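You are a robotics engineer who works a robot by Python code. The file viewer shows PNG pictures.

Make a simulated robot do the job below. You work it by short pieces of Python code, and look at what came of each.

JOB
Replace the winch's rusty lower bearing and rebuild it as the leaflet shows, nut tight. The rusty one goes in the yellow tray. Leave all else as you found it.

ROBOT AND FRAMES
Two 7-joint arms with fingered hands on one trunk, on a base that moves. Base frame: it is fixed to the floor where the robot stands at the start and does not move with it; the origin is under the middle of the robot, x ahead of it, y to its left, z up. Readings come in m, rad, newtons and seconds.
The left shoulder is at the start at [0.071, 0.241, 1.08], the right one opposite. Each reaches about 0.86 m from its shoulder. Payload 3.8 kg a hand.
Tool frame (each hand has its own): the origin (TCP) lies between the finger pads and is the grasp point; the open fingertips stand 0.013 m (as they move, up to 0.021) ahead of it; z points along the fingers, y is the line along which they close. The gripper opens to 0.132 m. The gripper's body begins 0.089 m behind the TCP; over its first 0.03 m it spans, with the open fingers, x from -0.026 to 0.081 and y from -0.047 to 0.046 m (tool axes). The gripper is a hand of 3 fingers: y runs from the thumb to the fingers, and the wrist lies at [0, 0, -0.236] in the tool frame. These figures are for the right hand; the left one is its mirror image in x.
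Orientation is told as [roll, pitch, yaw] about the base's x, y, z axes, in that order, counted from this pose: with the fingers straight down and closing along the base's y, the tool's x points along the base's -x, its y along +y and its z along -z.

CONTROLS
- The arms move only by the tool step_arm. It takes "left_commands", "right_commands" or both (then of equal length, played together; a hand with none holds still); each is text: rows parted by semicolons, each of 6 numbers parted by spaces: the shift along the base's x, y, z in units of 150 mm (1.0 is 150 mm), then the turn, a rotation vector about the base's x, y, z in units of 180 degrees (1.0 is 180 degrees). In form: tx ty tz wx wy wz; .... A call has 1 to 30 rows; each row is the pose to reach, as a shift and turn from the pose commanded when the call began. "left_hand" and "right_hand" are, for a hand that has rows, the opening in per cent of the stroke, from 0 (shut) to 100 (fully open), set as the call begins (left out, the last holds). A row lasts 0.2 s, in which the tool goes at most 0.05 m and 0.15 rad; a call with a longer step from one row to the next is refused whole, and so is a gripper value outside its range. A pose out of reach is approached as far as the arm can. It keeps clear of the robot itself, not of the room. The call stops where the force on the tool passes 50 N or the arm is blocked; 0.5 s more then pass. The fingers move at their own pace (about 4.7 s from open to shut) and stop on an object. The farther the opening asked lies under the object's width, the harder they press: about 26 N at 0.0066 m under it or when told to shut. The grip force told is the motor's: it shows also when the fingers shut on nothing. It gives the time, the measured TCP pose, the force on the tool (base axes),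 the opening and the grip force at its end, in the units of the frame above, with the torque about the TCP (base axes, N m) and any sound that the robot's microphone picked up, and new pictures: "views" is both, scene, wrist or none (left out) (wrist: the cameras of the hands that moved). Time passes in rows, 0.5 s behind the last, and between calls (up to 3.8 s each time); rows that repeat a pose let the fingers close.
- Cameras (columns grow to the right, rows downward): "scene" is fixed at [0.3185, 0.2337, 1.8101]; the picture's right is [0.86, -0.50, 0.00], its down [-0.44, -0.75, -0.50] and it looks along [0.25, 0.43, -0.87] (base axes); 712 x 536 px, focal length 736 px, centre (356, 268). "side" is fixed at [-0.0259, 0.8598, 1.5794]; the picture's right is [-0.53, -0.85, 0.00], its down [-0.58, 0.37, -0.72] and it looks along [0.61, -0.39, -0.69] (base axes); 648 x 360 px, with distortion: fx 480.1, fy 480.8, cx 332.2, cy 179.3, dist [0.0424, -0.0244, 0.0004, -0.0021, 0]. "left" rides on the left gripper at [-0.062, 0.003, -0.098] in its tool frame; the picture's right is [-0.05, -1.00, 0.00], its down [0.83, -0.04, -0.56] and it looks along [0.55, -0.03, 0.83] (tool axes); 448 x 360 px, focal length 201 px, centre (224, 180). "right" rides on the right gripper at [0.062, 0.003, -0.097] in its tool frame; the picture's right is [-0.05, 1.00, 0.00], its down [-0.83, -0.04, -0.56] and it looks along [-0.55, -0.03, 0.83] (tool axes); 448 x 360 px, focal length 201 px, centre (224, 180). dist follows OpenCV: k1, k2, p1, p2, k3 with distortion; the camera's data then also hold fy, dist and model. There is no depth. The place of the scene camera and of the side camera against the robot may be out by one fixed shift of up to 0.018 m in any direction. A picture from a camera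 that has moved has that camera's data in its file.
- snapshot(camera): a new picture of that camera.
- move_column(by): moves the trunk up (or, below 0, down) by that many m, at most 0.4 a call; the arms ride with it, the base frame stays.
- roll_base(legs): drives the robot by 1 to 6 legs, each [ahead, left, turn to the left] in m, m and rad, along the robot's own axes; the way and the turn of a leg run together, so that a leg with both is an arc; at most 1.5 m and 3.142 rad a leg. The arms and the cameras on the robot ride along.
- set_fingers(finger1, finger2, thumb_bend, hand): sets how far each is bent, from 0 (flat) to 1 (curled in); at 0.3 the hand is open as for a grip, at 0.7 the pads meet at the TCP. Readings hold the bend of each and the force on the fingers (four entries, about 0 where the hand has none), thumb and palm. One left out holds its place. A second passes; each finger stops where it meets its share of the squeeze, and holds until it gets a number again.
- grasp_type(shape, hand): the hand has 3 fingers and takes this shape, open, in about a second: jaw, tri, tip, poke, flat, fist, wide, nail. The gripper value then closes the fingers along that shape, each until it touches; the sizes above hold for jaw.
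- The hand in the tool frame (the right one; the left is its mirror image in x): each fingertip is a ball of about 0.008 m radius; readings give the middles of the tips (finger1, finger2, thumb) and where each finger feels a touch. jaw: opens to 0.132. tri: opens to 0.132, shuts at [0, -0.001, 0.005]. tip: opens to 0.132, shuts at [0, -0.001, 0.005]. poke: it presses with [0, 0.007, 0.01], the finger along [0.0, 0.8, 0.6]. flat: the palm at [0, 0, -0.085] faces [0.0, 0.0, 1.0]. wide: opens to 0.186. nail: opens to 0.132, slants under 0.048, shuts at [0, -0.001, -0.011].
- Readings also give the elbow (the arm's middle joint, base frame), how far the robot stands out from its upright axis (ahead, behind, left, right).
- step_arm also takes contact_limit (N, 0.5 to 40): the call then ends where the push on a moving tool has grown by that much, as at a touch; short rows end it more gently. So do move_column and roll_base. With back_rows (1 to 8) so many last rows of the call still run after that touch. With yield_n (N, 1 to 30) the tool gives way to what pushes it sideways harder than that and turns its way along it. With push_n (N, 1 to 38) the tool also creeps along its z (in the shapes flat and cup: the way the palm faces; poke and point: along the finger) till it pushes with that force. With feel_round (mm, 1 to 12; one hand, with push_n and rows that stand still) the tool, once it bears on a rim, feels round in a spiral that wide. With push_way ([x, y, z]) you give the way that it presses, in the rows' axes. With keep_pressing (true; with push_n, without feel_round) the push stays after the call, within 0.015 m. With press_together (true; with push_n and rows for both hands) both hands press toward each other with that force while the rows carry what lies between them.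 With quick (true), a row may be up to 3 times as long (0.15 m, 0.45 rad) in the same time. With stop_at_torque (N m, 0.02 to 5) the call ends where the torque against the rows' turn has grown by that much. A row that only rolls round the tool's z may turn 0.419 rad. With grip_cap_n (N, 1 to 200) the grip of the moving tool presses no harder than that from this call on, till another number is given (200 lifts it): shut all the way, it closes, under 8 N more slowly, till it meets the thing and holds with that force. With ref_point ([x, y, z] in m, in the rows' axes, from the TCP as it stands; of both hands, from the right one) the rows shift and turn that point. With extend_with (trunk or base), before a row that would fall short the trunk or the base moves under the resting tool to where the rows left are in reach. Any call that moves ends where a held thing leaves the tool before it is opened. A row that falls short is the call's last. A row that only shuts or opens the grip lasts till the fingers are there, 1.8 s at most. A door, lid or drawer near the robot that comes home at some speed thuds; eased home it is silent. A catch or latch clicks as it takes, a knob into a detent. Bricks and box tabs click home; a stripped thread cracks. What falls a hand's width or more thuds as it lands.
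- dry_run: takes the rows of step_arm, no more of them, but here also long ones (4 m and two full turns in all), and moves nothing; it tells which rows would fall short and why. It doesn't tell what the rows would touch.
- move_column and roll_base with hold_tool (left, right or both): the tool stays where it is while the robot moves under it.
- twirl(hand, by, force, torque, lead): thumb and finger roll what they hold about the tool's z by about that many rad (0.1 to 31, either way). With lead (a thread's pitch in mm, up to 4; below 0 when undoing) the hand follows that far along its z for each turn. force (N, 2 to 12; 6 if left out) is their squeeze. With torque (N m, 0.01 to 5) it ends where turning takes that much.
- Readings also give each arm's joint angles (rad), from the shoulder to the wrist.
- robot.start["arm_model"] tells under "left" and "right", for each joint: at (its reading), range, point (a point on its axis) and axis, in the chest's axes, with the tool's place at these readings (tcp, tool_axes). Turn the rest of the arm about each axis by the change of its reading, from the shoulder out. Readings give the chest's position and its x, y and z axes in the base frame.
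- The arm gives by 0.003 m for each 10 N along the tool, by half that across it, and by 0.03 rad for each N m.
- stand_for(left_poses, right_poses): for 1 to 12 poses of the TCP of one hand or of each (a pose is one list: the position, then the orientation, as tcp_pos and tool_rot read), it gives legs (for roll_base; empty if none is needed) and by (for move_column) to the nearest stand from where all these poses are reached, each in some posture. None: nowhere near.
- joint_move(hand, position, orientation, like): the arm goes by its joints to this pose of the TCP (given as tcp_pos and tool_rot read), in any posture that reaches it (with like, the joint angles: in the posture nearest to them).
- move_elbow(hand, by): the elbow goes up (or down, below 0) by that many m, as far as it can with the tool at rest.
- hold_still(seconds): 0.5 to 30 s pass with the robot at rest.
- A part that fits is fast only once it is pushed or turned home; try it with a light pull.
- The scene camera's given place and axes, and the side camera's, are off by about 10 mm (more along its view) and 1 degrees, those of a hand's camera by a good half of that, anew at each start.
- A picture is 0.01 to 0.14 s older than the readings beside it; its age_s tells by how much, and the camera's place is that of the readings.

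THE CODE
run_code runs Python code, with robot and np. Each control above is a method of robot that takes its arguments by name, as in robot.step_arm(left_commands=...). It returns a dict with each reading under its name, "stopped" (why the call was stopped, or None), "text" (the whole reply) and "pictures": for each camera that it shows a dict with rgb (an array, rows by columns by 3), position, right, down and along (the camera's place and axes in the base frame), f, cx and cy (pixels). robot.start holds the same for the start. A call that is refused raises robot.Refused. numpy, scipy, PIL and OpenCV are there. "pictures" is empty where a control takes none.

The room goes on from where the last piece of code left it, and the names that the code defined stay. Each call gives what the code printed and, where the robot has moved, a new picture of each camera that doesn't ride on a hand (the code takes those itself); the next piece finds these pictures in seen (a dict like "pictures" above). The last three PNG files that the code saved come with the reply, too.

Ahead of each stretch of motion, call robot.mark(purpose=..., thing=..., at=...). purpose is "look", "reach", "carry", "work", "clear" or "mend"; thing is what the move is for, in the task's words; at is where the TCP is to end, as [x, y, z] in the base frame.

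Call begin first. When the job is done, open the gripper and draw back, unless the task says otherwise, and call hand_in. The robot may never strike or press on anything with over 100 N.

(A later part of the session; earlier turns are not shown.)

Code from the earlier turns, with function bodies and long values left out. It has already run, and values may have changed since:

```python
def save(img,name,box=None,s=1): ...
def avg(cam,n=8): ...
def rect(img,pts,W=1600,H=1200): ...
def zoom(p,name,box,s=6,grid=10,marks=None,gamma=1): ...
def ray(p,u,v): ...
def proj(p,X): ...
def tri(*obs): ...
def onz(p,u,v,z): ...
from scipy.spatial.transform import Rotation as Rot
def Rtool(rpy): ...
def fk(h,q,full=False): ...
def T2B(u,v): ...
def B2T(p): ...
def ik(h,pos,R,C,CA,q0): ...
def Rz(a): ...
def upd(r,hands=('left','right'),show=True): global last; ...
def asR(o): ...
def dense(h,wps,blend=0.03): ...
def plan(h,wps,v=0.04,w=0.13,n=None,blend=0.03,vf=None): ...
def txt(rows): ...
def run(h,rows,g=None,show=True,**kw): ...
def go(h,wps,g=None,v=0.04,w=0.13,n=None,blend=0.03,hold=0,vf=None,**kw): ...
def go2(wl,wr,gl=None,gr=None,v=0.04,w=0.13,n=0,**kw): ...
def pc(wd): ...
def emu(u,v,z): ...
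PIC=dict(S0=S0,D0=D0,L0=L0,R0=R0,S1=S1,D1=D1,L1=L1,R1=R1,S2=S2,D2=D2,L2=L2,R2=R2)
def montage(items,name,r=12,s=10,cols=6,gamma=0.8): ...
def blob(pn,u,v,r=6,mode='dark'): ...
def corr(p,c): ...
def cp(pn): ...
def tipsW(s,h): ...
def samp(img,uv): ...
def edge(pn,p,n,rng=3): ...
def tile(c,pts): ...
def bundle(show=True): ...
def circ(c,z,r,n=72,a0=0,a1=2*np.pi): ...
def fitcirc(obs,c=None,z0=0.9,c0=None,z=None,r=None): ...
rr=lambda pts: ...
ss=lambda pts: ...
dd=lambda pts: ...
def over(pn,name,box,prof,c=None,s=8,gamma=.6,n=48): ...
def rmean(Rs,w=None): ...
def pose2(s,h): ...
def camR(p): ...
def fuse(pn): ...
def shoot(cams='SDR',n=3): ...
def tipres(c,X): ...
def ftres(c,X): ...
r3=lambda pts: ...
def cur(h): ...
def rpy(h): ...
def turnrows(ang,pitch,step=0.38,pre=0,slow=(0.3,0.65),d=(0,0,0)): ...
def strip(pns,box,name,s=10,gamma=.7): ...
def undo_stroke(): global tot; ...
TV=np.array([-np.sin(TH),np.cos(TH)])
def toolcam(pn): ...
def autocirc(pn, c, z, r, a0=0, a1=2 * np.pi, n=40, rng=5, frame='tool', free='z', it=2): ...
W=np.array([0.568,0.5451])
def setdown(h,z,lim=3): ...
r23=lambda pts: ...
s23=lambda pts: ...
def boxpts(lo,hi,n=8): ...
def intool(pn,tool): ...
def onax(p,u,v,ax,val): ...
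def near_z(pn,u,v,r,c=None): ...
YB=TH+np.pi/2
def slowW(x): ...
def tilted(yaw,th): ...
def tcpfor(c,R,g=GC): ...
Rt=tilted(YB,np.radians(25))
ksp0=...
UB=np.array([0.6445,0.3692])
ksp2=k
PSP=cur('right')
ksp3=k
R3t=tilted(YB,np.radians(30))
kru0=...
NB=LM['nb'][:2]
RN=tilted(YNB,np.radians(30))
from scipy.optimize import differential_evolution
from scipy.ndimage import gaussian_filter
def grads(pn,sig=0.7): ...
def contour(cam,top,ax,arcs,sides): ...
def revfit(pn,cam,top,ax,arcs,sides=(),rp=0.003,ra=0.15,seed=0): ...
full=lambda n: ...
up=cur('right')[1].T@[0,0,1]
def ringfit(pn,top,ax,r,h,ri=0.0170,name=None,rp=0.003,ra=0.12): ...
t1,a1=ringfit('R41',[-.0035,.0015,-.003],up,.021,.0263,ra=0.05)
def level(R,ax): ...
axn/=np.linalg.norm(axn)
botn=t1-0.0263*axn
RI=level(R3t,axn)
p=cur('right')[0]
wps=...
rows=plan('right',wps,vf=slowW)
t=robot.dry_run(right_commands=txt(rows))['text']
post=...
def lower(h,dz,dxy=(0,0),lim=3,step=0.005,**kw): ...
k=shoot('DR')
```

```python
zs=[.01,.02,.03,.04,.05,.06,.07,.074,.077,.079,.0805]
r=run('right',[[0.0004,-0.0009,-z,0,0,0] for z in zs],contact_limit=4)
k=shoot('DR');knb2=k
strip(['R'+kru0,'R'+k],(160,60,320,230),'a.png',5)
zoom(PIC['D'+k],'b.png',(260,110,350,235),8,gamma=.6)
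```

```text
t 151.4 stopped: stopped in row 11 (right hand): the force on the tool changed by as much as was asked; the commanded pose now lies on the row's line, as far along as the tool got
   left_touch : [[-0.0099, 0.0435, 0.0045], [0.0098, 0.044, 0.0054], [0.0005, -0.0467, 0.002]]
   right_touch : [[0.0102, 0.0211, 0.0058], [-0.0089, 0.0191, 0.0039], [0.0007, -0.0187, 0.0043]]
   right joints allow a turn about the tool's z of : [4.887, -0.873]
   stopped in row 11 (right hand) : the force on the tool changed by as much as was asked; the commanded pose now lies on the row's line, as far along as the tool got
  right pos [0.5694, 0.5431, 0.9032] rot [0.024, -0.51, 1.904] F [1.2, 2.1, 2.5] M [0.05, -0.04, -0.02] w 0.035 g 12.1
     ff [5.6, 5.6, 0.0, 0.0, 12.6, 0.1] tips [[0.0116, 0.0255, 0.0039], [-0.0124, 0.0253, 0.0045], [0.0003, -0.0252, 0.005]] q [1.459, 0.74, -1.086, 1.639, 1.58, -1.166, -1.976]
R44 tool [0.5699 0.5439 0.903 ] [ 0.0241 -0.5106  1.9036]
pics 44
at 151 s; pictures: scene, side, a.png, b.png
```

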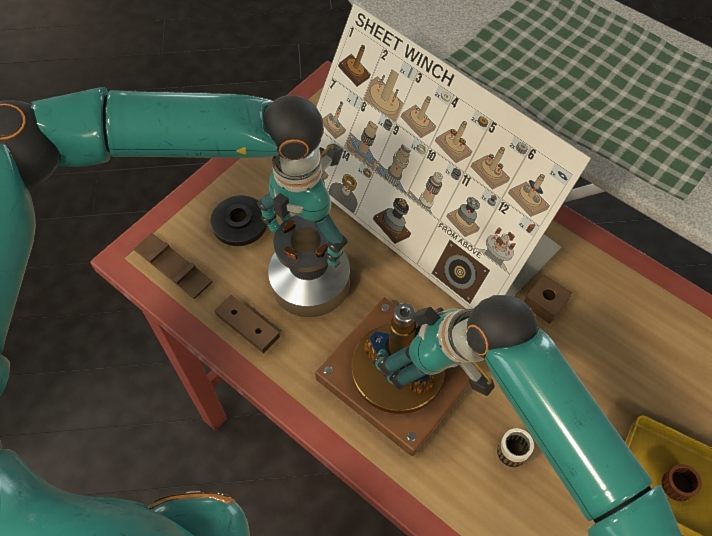

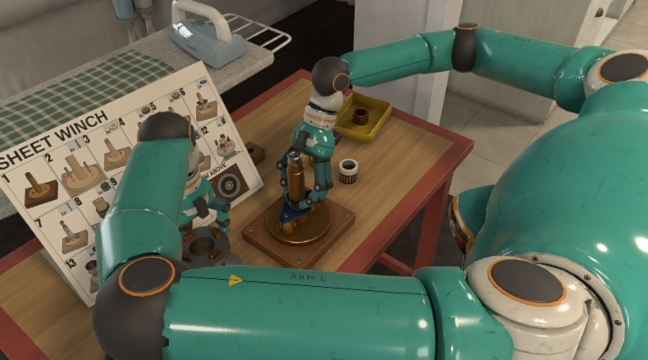

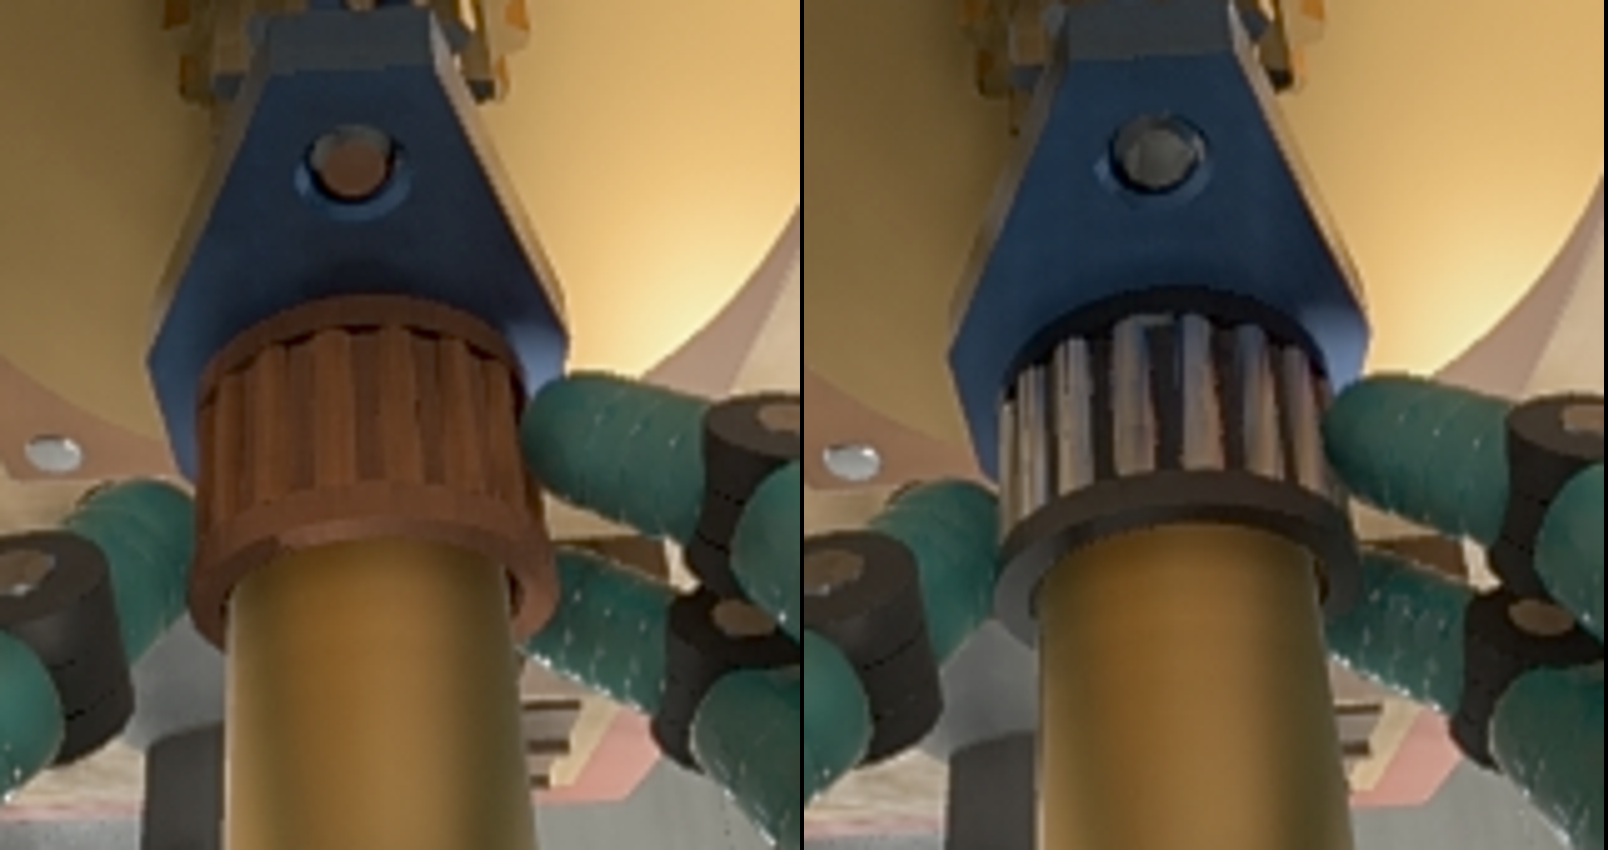

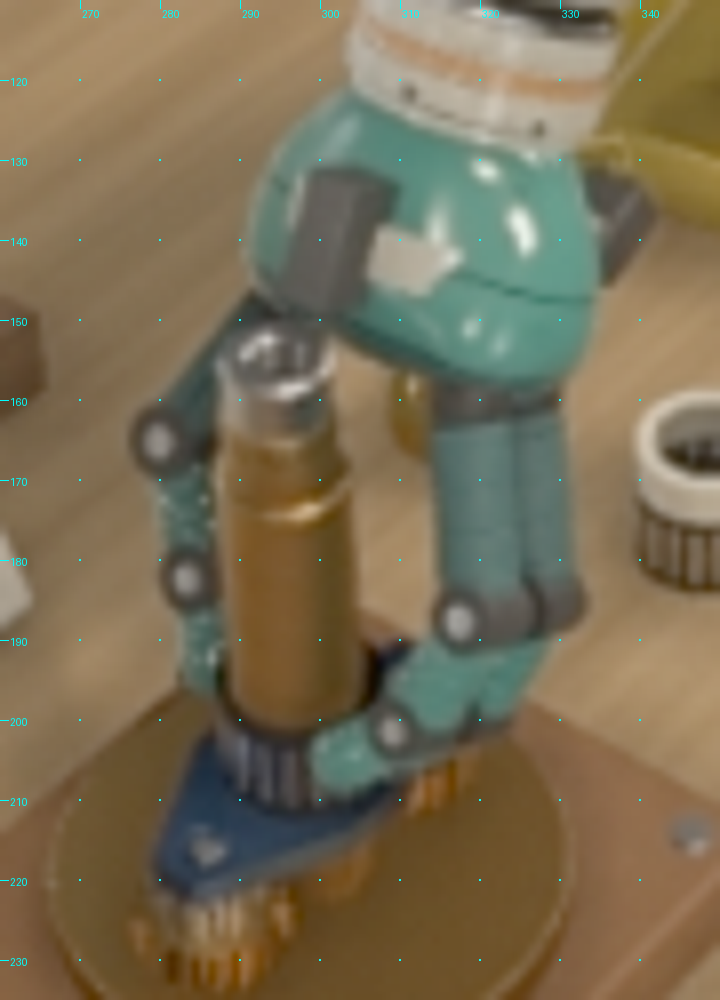

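```python
robot.mark(purpose='clear',thing='new bearing',at=list(cur('right')[0]))
run('right',[np.zeros(6)],g=pc(0.058),show=False)
k=shoot('R');knb3=k
strip(['R'+knb2,'R'+k],(160,60,320,230),'c.png',4)
tgt=PSP[0]+[-0.0003,0.0006,-0.0002]
robot.mark(purpose='reach',thing='spacer',at=list(tgt))
p,R=cur('right')
wps=[(p+[0,0,0.02],R,0.01),(p+np.r_[-0.09*TV,0.02],R3t,0.04),(tgt+[0,0,0.05],Rt,0.025),(tgt,Rt)]
go('right',wps,vf=lambda x:0.03 if np.linalg.norm(x[:2]-W)>0.04 else 0.018)
k=shoot('DR')
strip(['R'+ksp3,'R'+k],(160,90,320,230),'a.png',5)
up=cur('right')[1].T@[0,0,1]
ts,_=ringfit('R'+k,[-.005,0,-.001],up,.0212,.0158,ra=0.02)
zoom(PIC['D'+k],'b.png',(260,110,400,235),7,gamma=.6)
```

```text
R45 tool [0.5701 0.5433 0.9022] [ 0.026  -0.5101  1.9029]
pics 45
t 155.4 stopped: None
   left_touch : [[-0.0099, 0.0433, 0.0051], [0.01, 0.044, 0.005], [0.0001, -0.0471, 0.0017]]
   right joints allow a turn about the tool's z of : [5.411, -0.524]
  right pos [0.6485, 0.3664, 0.8369] rot [-0.004, -0.44, 1.915] F [0.5, 0.9, -0.5] M [0.02, -0.02, 0.0] w 0.0576 g 0.0
     ff [0.1, 0.0, 0.0, 0.0, 0.0, 0.0] tips [[0.0116, 0.0359, 0.0057], [-0.012, 0.0371, 0.0049], [0.0001, -0.0377, 0.0043]] q [1.185, 1.089, -1.007, 1.676, 1.658, -1.152, -2.374]
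R46 tool [0.6482 0.3673 0.8371] [-0.0033 -0.4409  1.9144]
pics 46
R46 top(tool) [-0.0073  0.0015 -0.0004] axis(tool) [-0.4104 -0.0048 -0.9119] | world top [0.6447 0.3729 0.8406] bottom [0.6445 0.3731 0.8248] axis [ 0.0078 -0.0164  0.9998] score 1.972
at 155 s; pictures: scene, side, c.png, a.png, b.png
```

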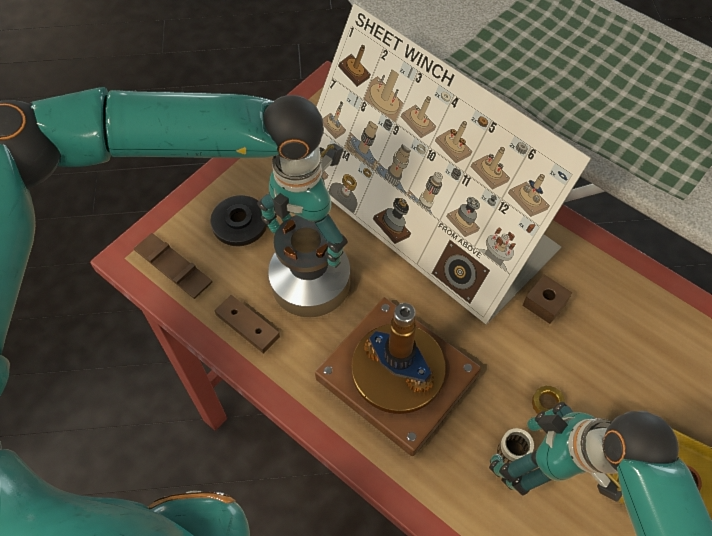

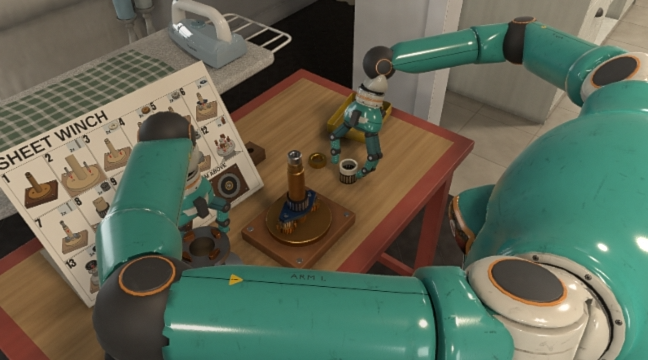

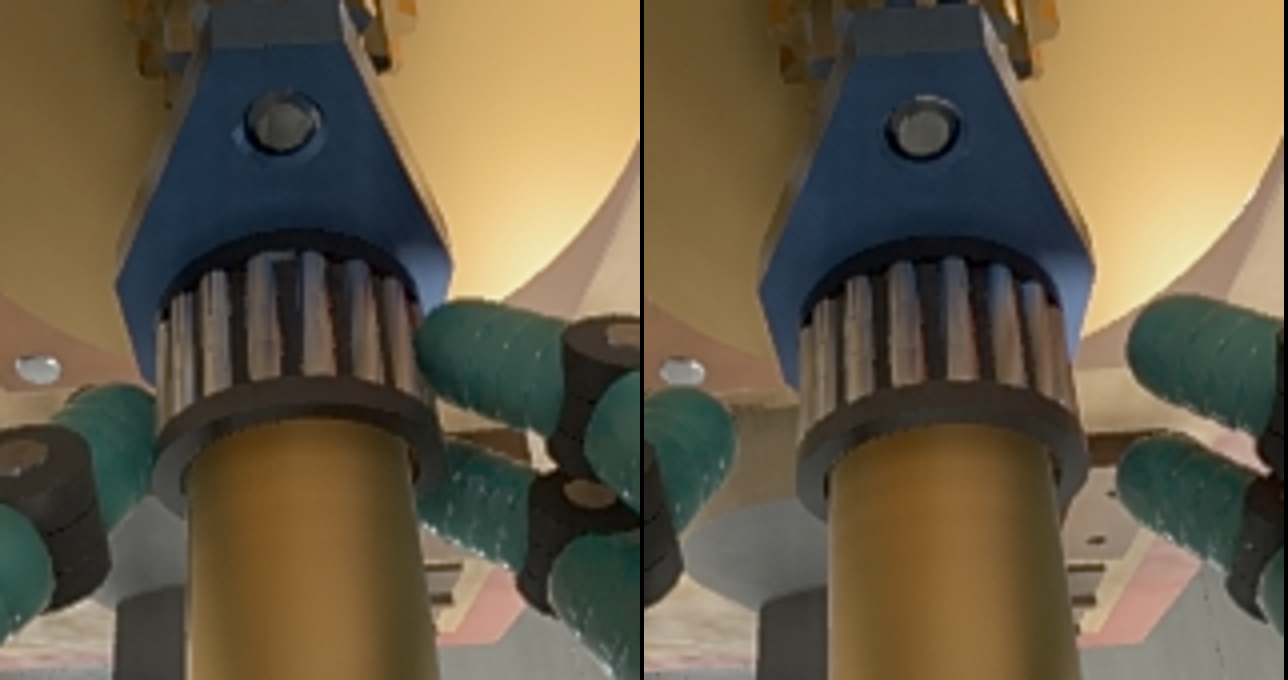

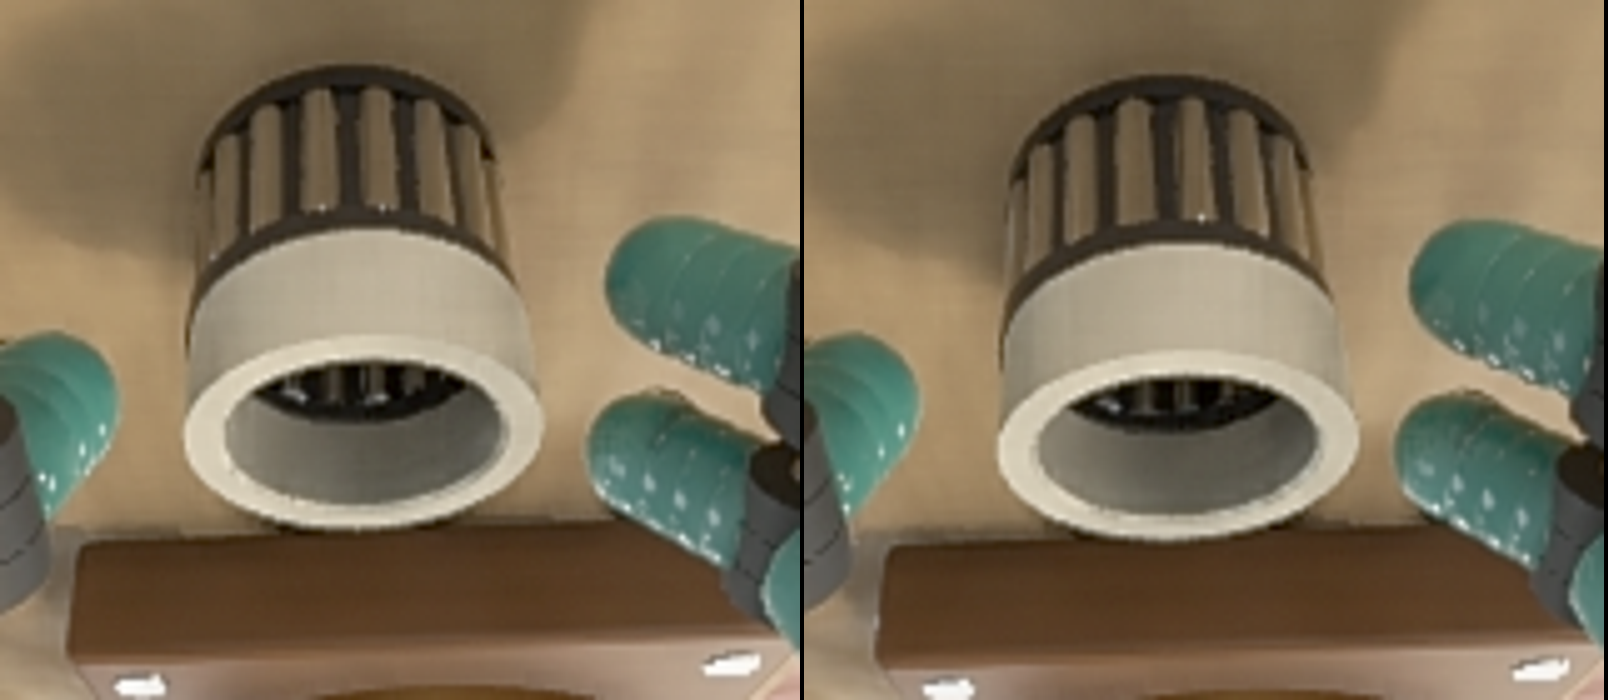

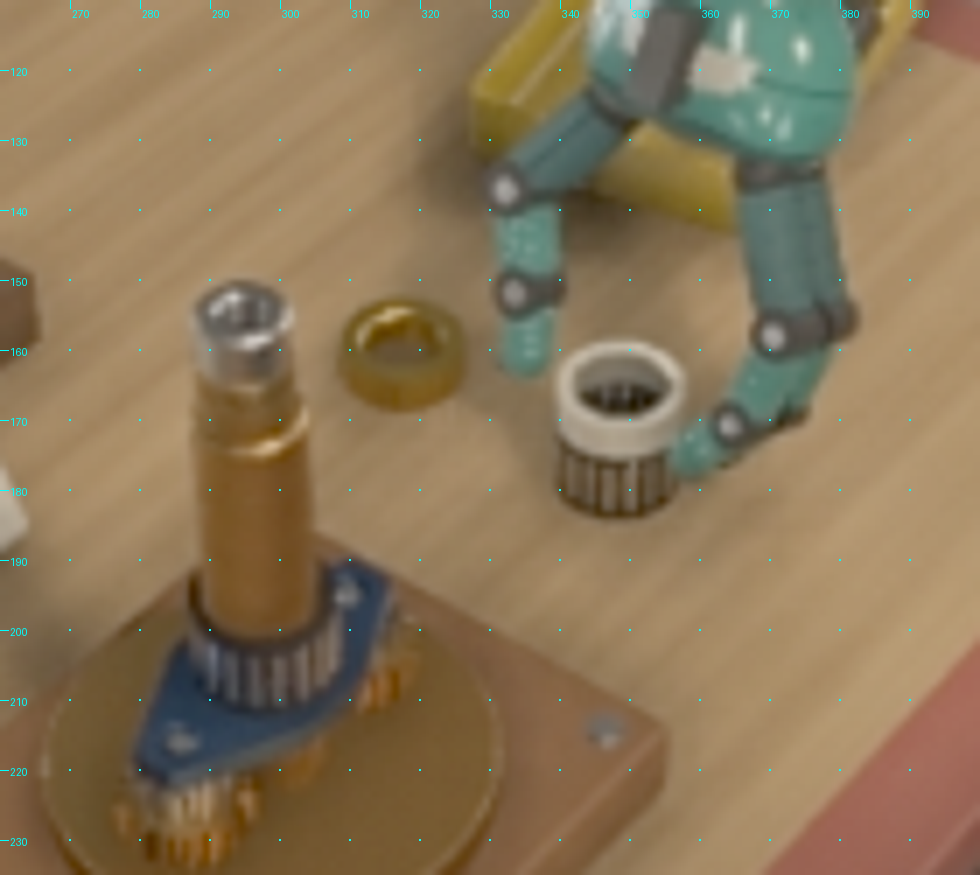

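```python
R=cur('right')[1];d=np.r_[R@[-0.0011,0.0008,-0.0003],0,0,0]
r=run('right',[d]*6,g=0,grip_cap_n=9)
k=shoot('R');ksp4=k
strip(['R'+ksp2,'R'+k],(160,90,320,230),'a.png',5)
ringfit('R'+ksp2,[-.005,0,-.001],up,.0212,.0158,ra=0.06)
ts,as_=ringfit('R'+k,[-.005,0,-.001],up,.0212,.0158,ra=0.06)
```

```text
t 157.0 stopped: None
   left_mean force : [-0.05, -0.1, -7.16]
   left_touch : [[-0.0099, 0.0429, 0.0049], [0.0107, 0.0437, 0.0051], [0.0001, -0.0468, 0.0015]]
   right_mean force : [-0.06, -0.27, -0.03]
   right_touch : [[0.0088, 0.0212, 0.0059], [-0.0097, 0.0206, 0.005], [0.0011, -0.019, 0.0035]]
   right joints allow a turn about the tool's z of : [5.411, -0.524]
  right pos [0.6466, 0.368, 0.8389] rot [-0.004, -0.44, 1.915] F [0.3, 0.7, 0.6] M [-0.01, 0.0, -0.01] w 0.0348 g 9.0
     ff [3.6, 4.1, 0.0, 0.1, 7.7, 0.0] tips [[0.0122, 0.0269, 0.0052], [-0.0124, 0.026, 0.0054], [-0.0001, -0.025, 0.0043]] q [1.187, 1.091, -1.007, 1.682, 1.656, -1.152, -2.365]
R47 tool [0.6468 0.3681 0.839 ] [-0.0036 -0.4414  1.9137]
pics 47
R34 top(tool) [-0.006   0.0004  0.0008] axis(tool) [-0.3848  0.0119 -0.9229] | world top [0.6443 0.3728 0.8402] bottom [0.6442 0.3735 0.8244] axis [ 0.0018 -0.0423  0.9991] score 1.908
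R47 top(tool) [-0.0048  0.0017  0.0005] axis(tool) [-0.3893  0.0026 -0.9211] | world top [0.6437 0.3718 0.8406] bottom [0.6435 0.3724 0.8248] axis [ 0.0084 -0.0411  0.9991] score 1.913
at 157 s; pictures: scene, side, a.png
```

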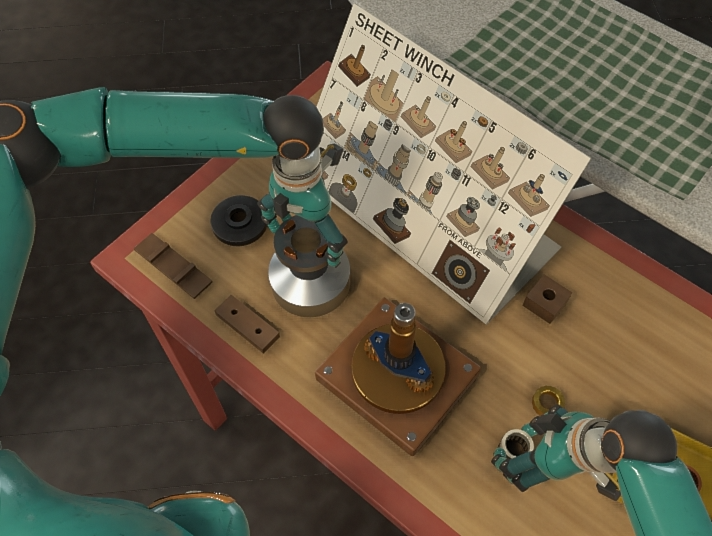

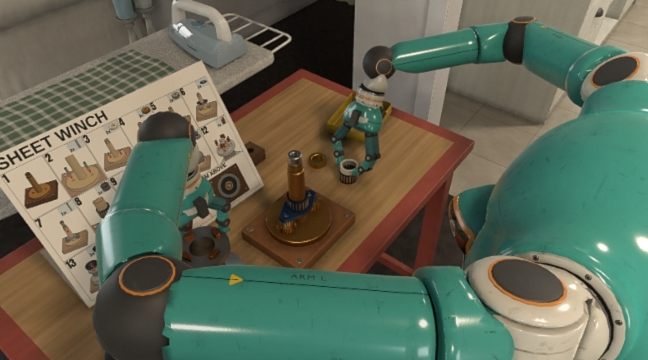

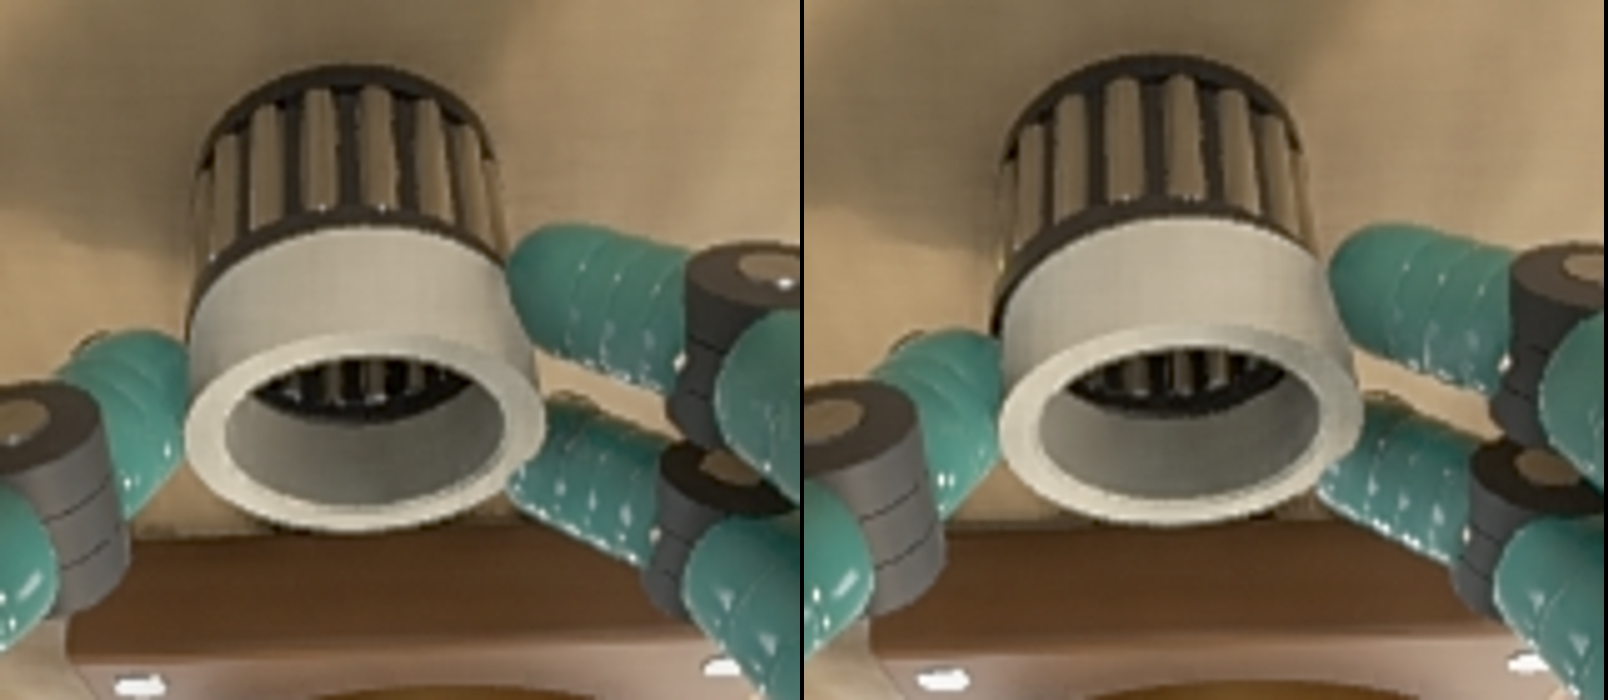

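```python
TS=np.array([0.5703,0.5448])
robot.mark(purpose='carry',thing='spacer',at=[*TS,0.9185])
p=cur('right')[0]
wps=[(p+[0,0,0.08],Rt,0.04),(np.r_[TS+(p[:2]-TS)*0.5,1.053],Rt,0.06),(np.r_[TS,1.05],Rt,0.012),(np.r_[TS,1.031],Rt)]
go('right',wps,vf=slowW)
k=shoot('DR');ksp5=k
ts,as_=ringfit('R'+k,ts,as_,.0212,.0158,ra=0.04,rp=0.002)
post=[(1.011,.013),(.975,.016),(.9065,.016)]
zoom(PIC['R'+k],'a.png',(170,20,300,220),5,marks=np.vstack([revfit.P]+[proj(cp('R'+k),circ(W,z,r,30)) for z,r in post]),gamma=.7)
zoom(PIC['D'+k],'b.png',(260,110,370,225),8,gamma=.6)
```

```text
t 159.9 stopped: None
   left_touch : [[-0.0106, 0.0427, 0.0051], [0.0104, 0.0442, 0.0048], [0.0006, -0.0473, 0.0031]]
   right_touch : [[0.0087, 0.0209, 0.0063], [-0.0098, 0.02, 0.0045], [0.0011, -0.0189, 0.0039]]
   right joints allow a turn about the tool's z of : [5.411, -1.047]
  right pos [0.568, 0.5477, 1.0322] rot [0.003, -0.435, 1.909] F [-0.8, 0.5, -0.1] M [-0.02, 0.0, -0.02] w 0.0347 g 9.5
     ff [3.5, 4.4, 0.0, 0.0, 8.0, 0.0] tips [[0.0122, 0.0269, 0.0052], [-0.0124, 0.026, 0.0054], [-0.0001, -0.025, 0.0043]] q [1.707, 0.75, -1.016, 1.609, 1.721, -1.393, -1.878]
R48 tool [0.5688 0.5475 1.0316] [ 0.0039 -0.434   1.9096]
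pics 48
R48 top(tool) [-0.0047  0.0015  0.0005] axis(tool) [-0.3882  0.0067 -0.9216] | world top [0.5659 0.5511 1.0331] bottom [0.5657 0.5517 1.0173] axis [ 0.0088 -0.0344  0.9994] score 1.593
at 160 s; pictures: scene, side, a.png, b.png
```

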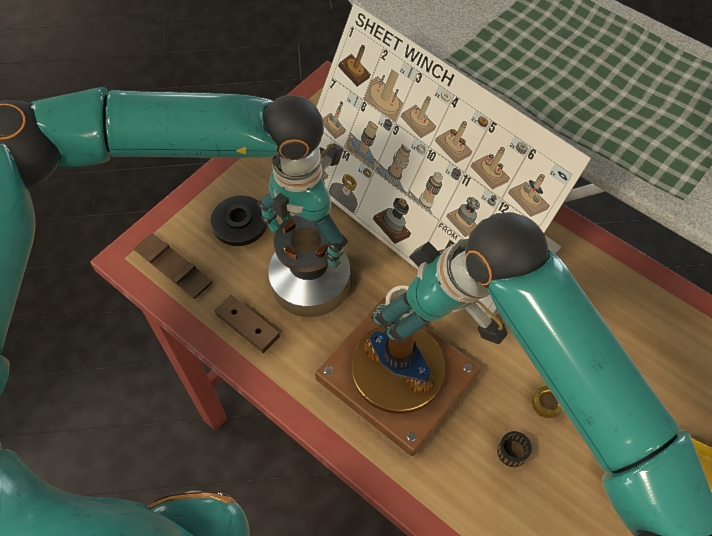

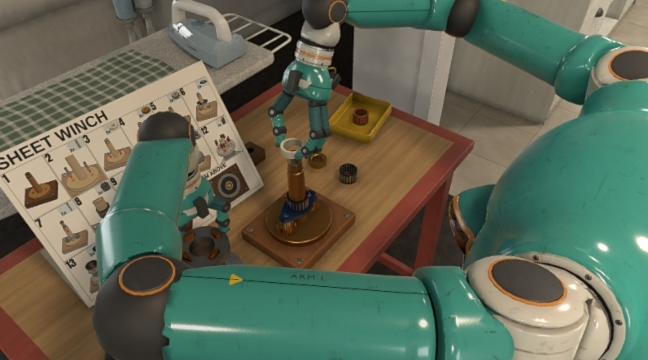

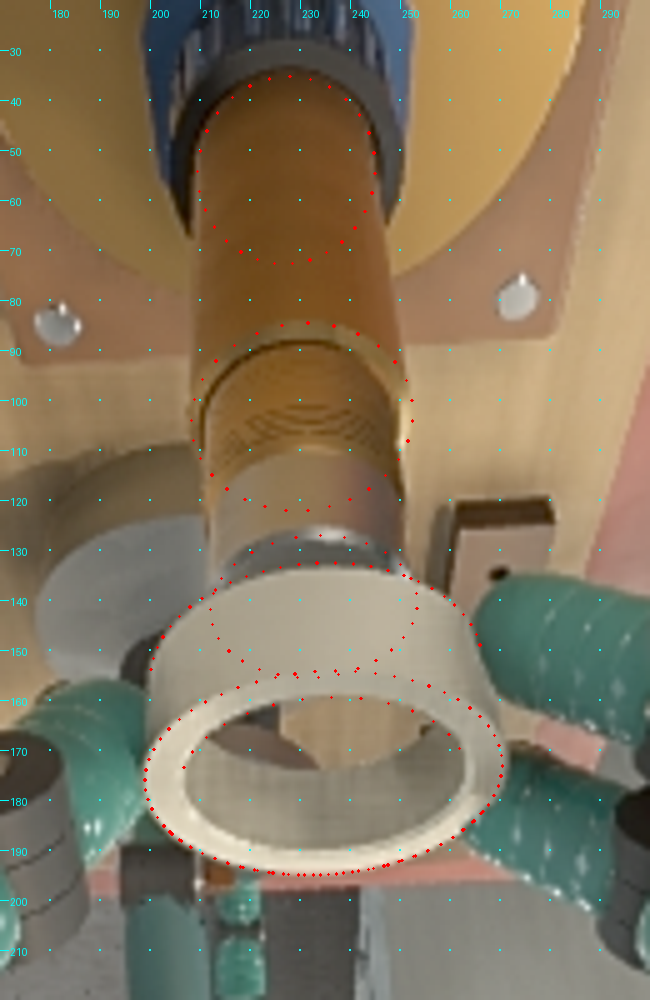

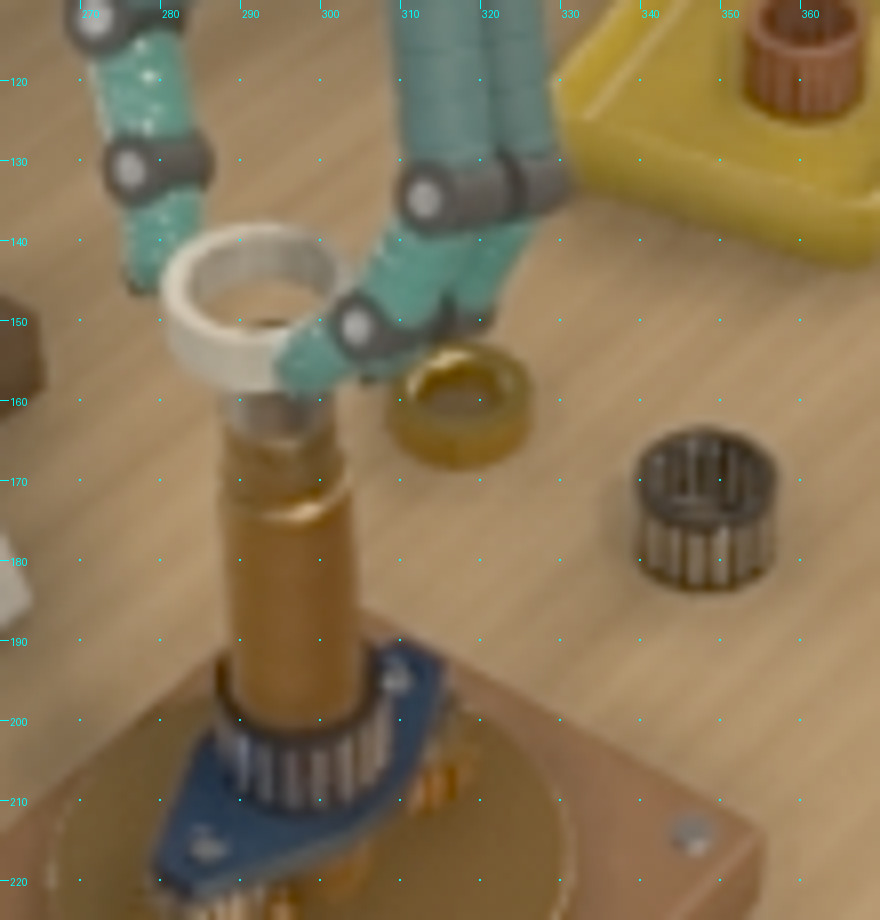

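```python
def tri_top(k,r,ri,guess_t,ax,h):
    t,a=ringfit('R'+k,guess_t,ax,r,h,ra=0.04,rp=0.003);tp,tR=PIC['R'+k]['tool'];Xr=tp+tR@t
    Xd,_,sc=revfit('D'+k,cp('D'+k),Xr,[0,0,1.],[(0,r,np.pi+np.linspace(-1.7,1.7,40))],[],[.004,.004,1e-5],1e-5)
    X,e=tri((cp('R'+k),*proj(cp('R'+k),Xr)[0]),(cp('D'+k),*proj(cp('D'+k),Xd)[0]));print('tri top',X,e,'in tool',tR.T@(X-tp));return X
tri_top('32',.0208,.0165,[-.004,0.0004,-.002],as_,.0158)
tri_top('48',.0208,.0165,[-.003,0.0015,-.002],as_,.0158)
```

```text
R32 top(tool) [-0.0048  0.0003 -0.001 ] axis(tool) [-0.3852  0.013  -0.9227] | world top [0.5676 0.5474 1.0395] bottom [0.5676 0.548  1.0237] axis [-0.0003 -0.0418  0.9991] score 1.62
tri top [0.5685 0.5453 1.041 ] [0.00012910672725523513, 0.00012910672725514698] in tool [-0.0034  0.0001 -0.0033]
R48 top(tool) [-0.0037  0.0015 -0.0011] axis(tool) [-0.389   0.0073 -0.9212] | world top [0.5664 0.5496 1.0342] bottom [0.5663 0.5502 1.0184] axis [ 0.0079 -0.0337  0.9994] score 1.575
tri top [0.5673 0.5478 1.0355] [0.0001561068890715084, 0.0001561068890718388] in tool [-0.0024  0.0013 -0.0032]
at 160 s; pictures: none, as the robot has not moved
```

```python
zs=[.003,.01,.02,.03,.04,.05,.06]
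r=run('right',[[0.0009,-0.0022,-z,0,0,0] for z in zs],contact_limit=3)
print(cur('right')[0])
if r['stopped'] is None:
    F=np.array(r['right_contact_force'][:2]);dxy=F*0.0002*(np.linalg.norm(F)>1)
    dz=cur('right')[0][2]-0.9185
    zs=list(np.arange(.01,dz-.006,.01))+[dz-.004,dz-.0015,dz,dz+.001]
    r=run('right',[[*dxy,-z,0,0,0] for z in zs],contact_limit=3)
k=shoot('DR');ksp6=k
strip(['R'+ksp0,'R'+k],(160,60,320,230),'a.png',5)
zoom(PIC['D'+k],'b.png',(260,110,350,235),8,gamma=.6)
```

```text
t 162.7 stopped: None
   left_touch : [[-0.0102, 0.0435, 0.0049], [0.0102, 0.0444, 0.0049], [0.0005, -0.0473, 0.0025]]
   right_touch : [[0.0093, 0.0207, 0.0059], [-0.0099, 0.0196, 0.0049], [0.0009, -0.0191, 0.0044]]
   right joints allow a turn about the tool's z of : [4.887, -1.047]
  right pos [0.5714, 0.5442, 0.9715] rot [0.003, -0.435, 1.909] F [-0.5, 0.4, -0.2] M [0.01, 0.0, -0.01] w 0.0347 g 9.5
     ff [3.6, 4.6, 0.0, 0.0, 8.4, 0.0] tips [[0.0122, 0.0269, 0.0052], [-0.0124, 0.026, 0.0054], [-0.0001, -0.025, 0.0043]] q [1.621, 0.754, -1.075, 1.646, 1.653, -1.3, -1.894]
[0.5701 0.5446 0.9713]
t 165.6 stopped: None
   left_touch : [[-0.0104, 0.0431, 0.0053], [0.01, 0.0437, 0.0049], [0.0002, -0.0469, 0.0015]]
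   right_touch : [[0.009, 0.0204, 0.0056], [-0.0103, 0.0199, 0.0056], [0.0007, -0.0197, 0.0039]]
   right joints allow a turn about the tool's z of : [4.887, -1.047]
  right pos [0.5702, 0.5445, 0.9187] rot [0.003, -0.437, 1.911] F [-0.5, 0.7, 2.2] M [-0.01, -0.03, 0.02] w 0.0348 g 9.0
     ff [3.5, 4.7, 0.1, 0.0, 8.8, 0.0] tips [[0.0119, 0.026, 0.0045], [-0.0124, 0.026, 0.0054], [-0.0001, -0.025, 0.0043]] q [1.534, 0.73, -1.112, 1.642, 1.573, -1.23, -1.916]
R49 tool [0.5703 0.5442 0.9185] [ 0.0042 -0.4364  1.9095]
pics 49
at 166 s; pictures: scene, side, a.png, b.png
```

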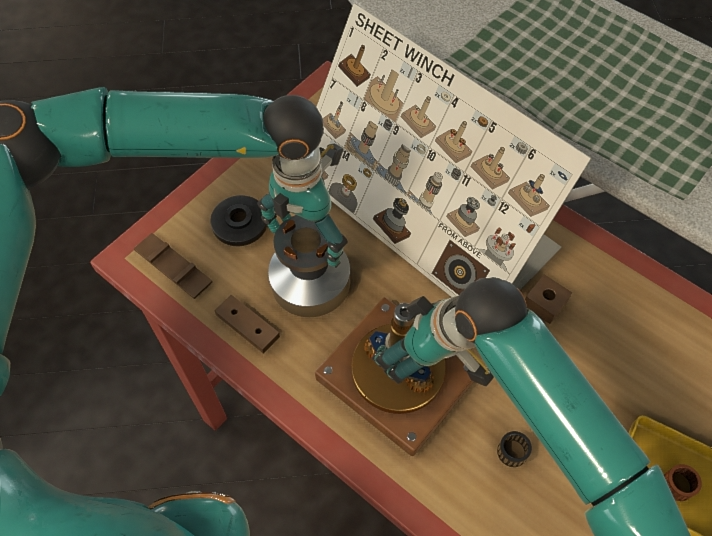

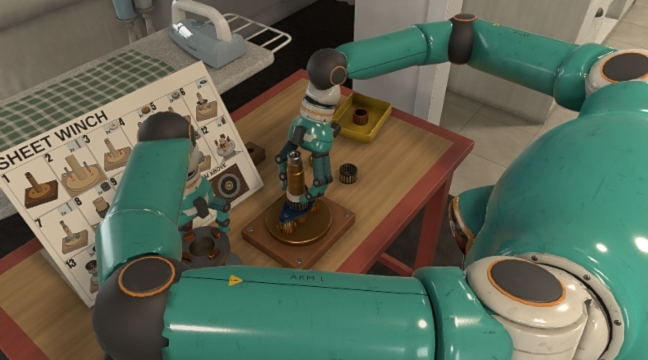

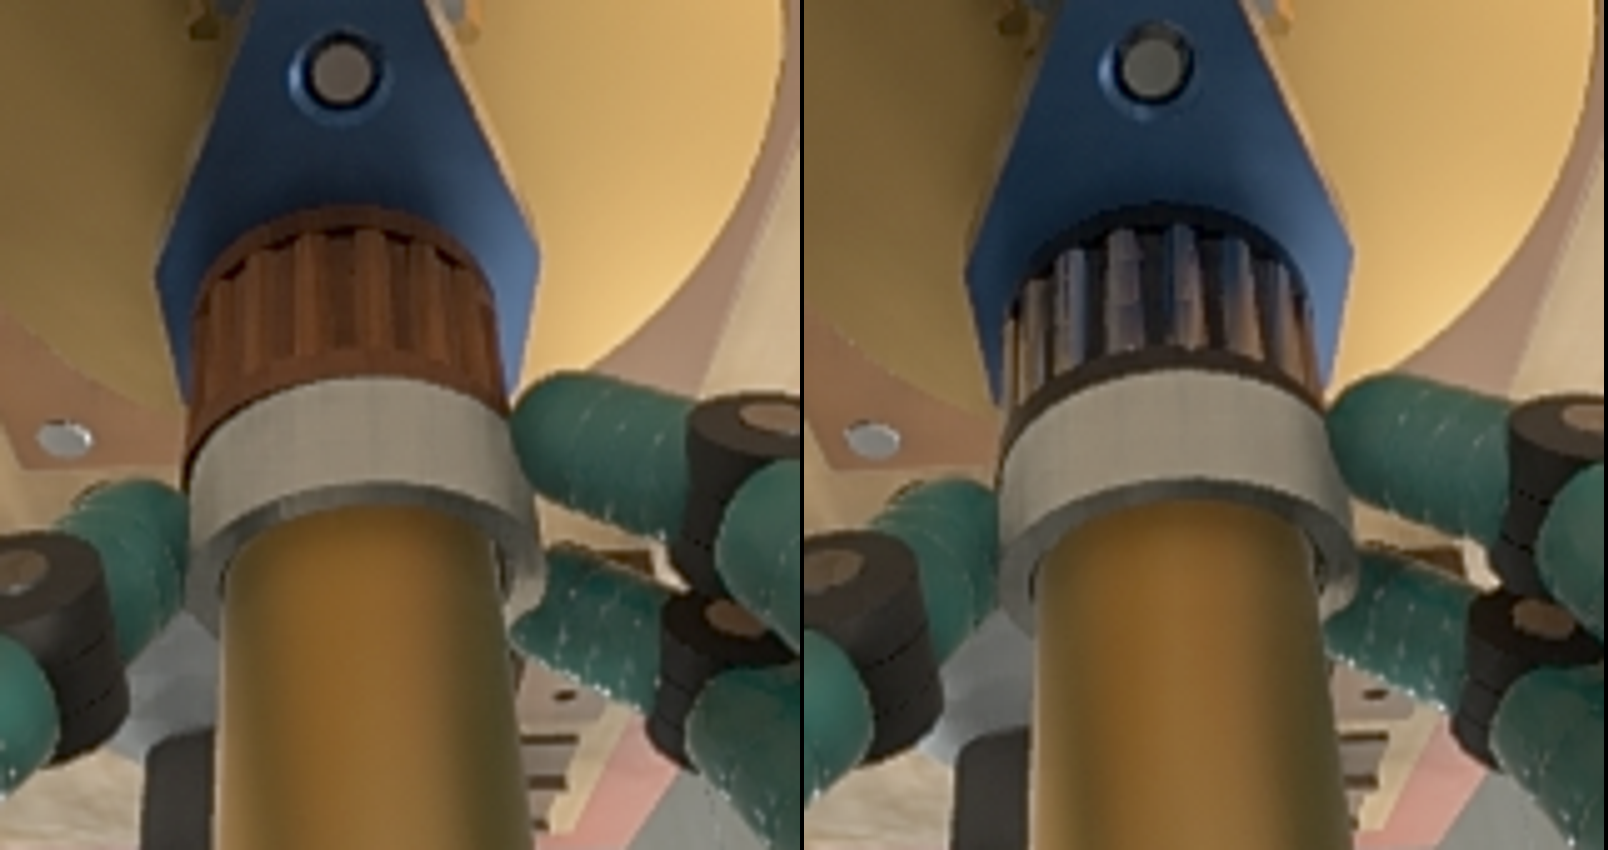

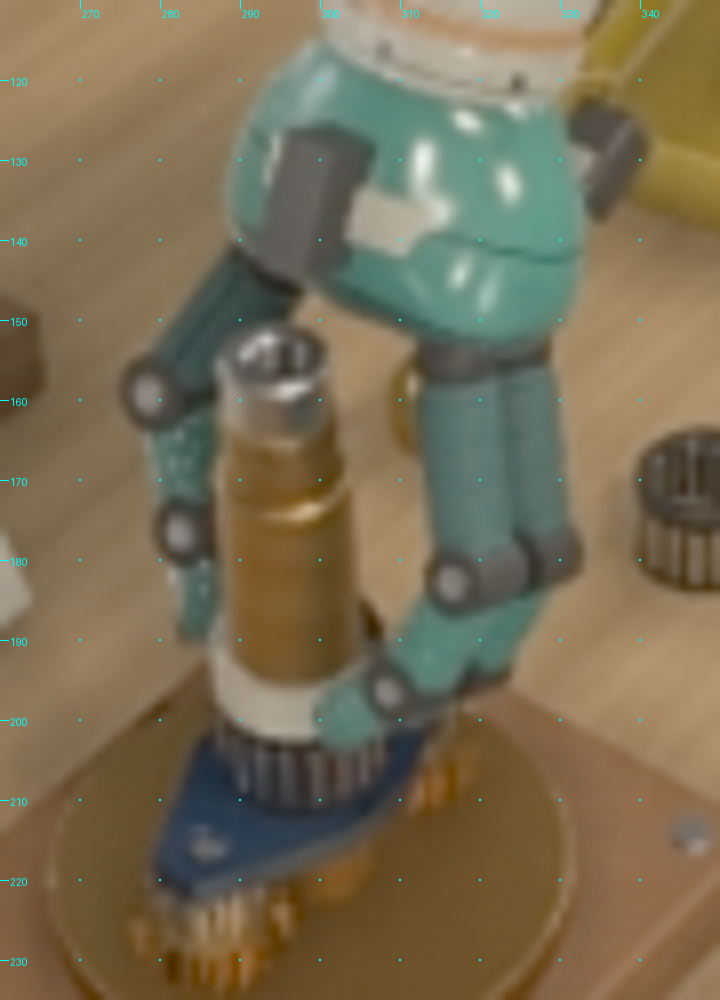

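```python
PIC['S49']=avg('scene',3)
c=autocirc('S49',[0.646,0.3695],.827,.0214,frame='w',free=None,rng=2,a0=-0.9,a1=1.9);print(c)
UB2=UB+(c[:2]-[0.6454,0.3682]);print(UB2)
robot.mark(purpose='clear',thing='spacer',at=list(cur('right')[0]))
run('right',[np.zeros(6)],g=pc(0.058),show=False)
RB=Rtool([0,0,YB]);tgt=np.r_[UB2,0.8205]-RB@[0,0.0007,0]+np.r_[0.0008*TV,0]
robot.mark(purpose='reach',thing='upper bearing',at=list(tgt))
p,R=cur('right')
wps=[(p+[0,0,0.02],R,0.01),(p+np.r_[-0.08*TV,0.02],R,0.04),(tgt+[0,0,0.065],RB,0.03),(tgt,RB)]
go('right',wps,vf=lambda x:0.03 if np.linalg.norm(x[:2]-W)>0.04 else 0.018)
k=shoot('DR')
tu,au=ringfit('R'+k,[0,0,-.007],[0,0,-1.],.0212,.0263,ra=0.02,name='a.png',rp=0.004)
zoom(PIC['D'+k],'b.png',(260,110,400,235),7,gamma=.6)
```

```text
[0.6467 0.3697 0.827  0.0214 0.0002]
[0.6458 0.3707]
t 169.8 stopped: None
   left_touch : [[-0.0107, 0.0433, 0.0048], [0.0102, 0.0444, 0.0048], [-0.0007, -0.0475, 0.0018]]
   right joints allow a turn about the tool's z of : [5.236, -0.873]
  right pos [0.6473, 0.3745, 0.8213] rot [0.006, -0.001, 1.915] F [-0.4, -1.2, -0.6] M [-0.02, -0.02, 0.05] w 0.0579 g 0.0
     ff [0.1, 0.1, 0.1, 0.0, 0.0, 0.1] tips [[0.0121, 0.0372, 0.0046], [-0.0122, 0.0368, 0.0056], [-0.0004, -0.0379, 0.004]] q [1.461, 0.915, -1.292, 1.642, 1.431, -1.398, -2.066]
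R50 tool [0.6466 0.3742 0.8215] [ 0.0057 -0.0026  1.9161]
pics 50
R50 top(tool) [ 0.0026  0.001  -0.0065] axis(tool) [-0.0179  0.0022 -0.9998] | world top [0.6466 0.3715 0.828 ] bottom [0.6467 0.371  0.8017] axis [-0.0018  0.0156  0.9999] score 1.486
at 170 s; pictures: scene, side, a.png, b.png
```

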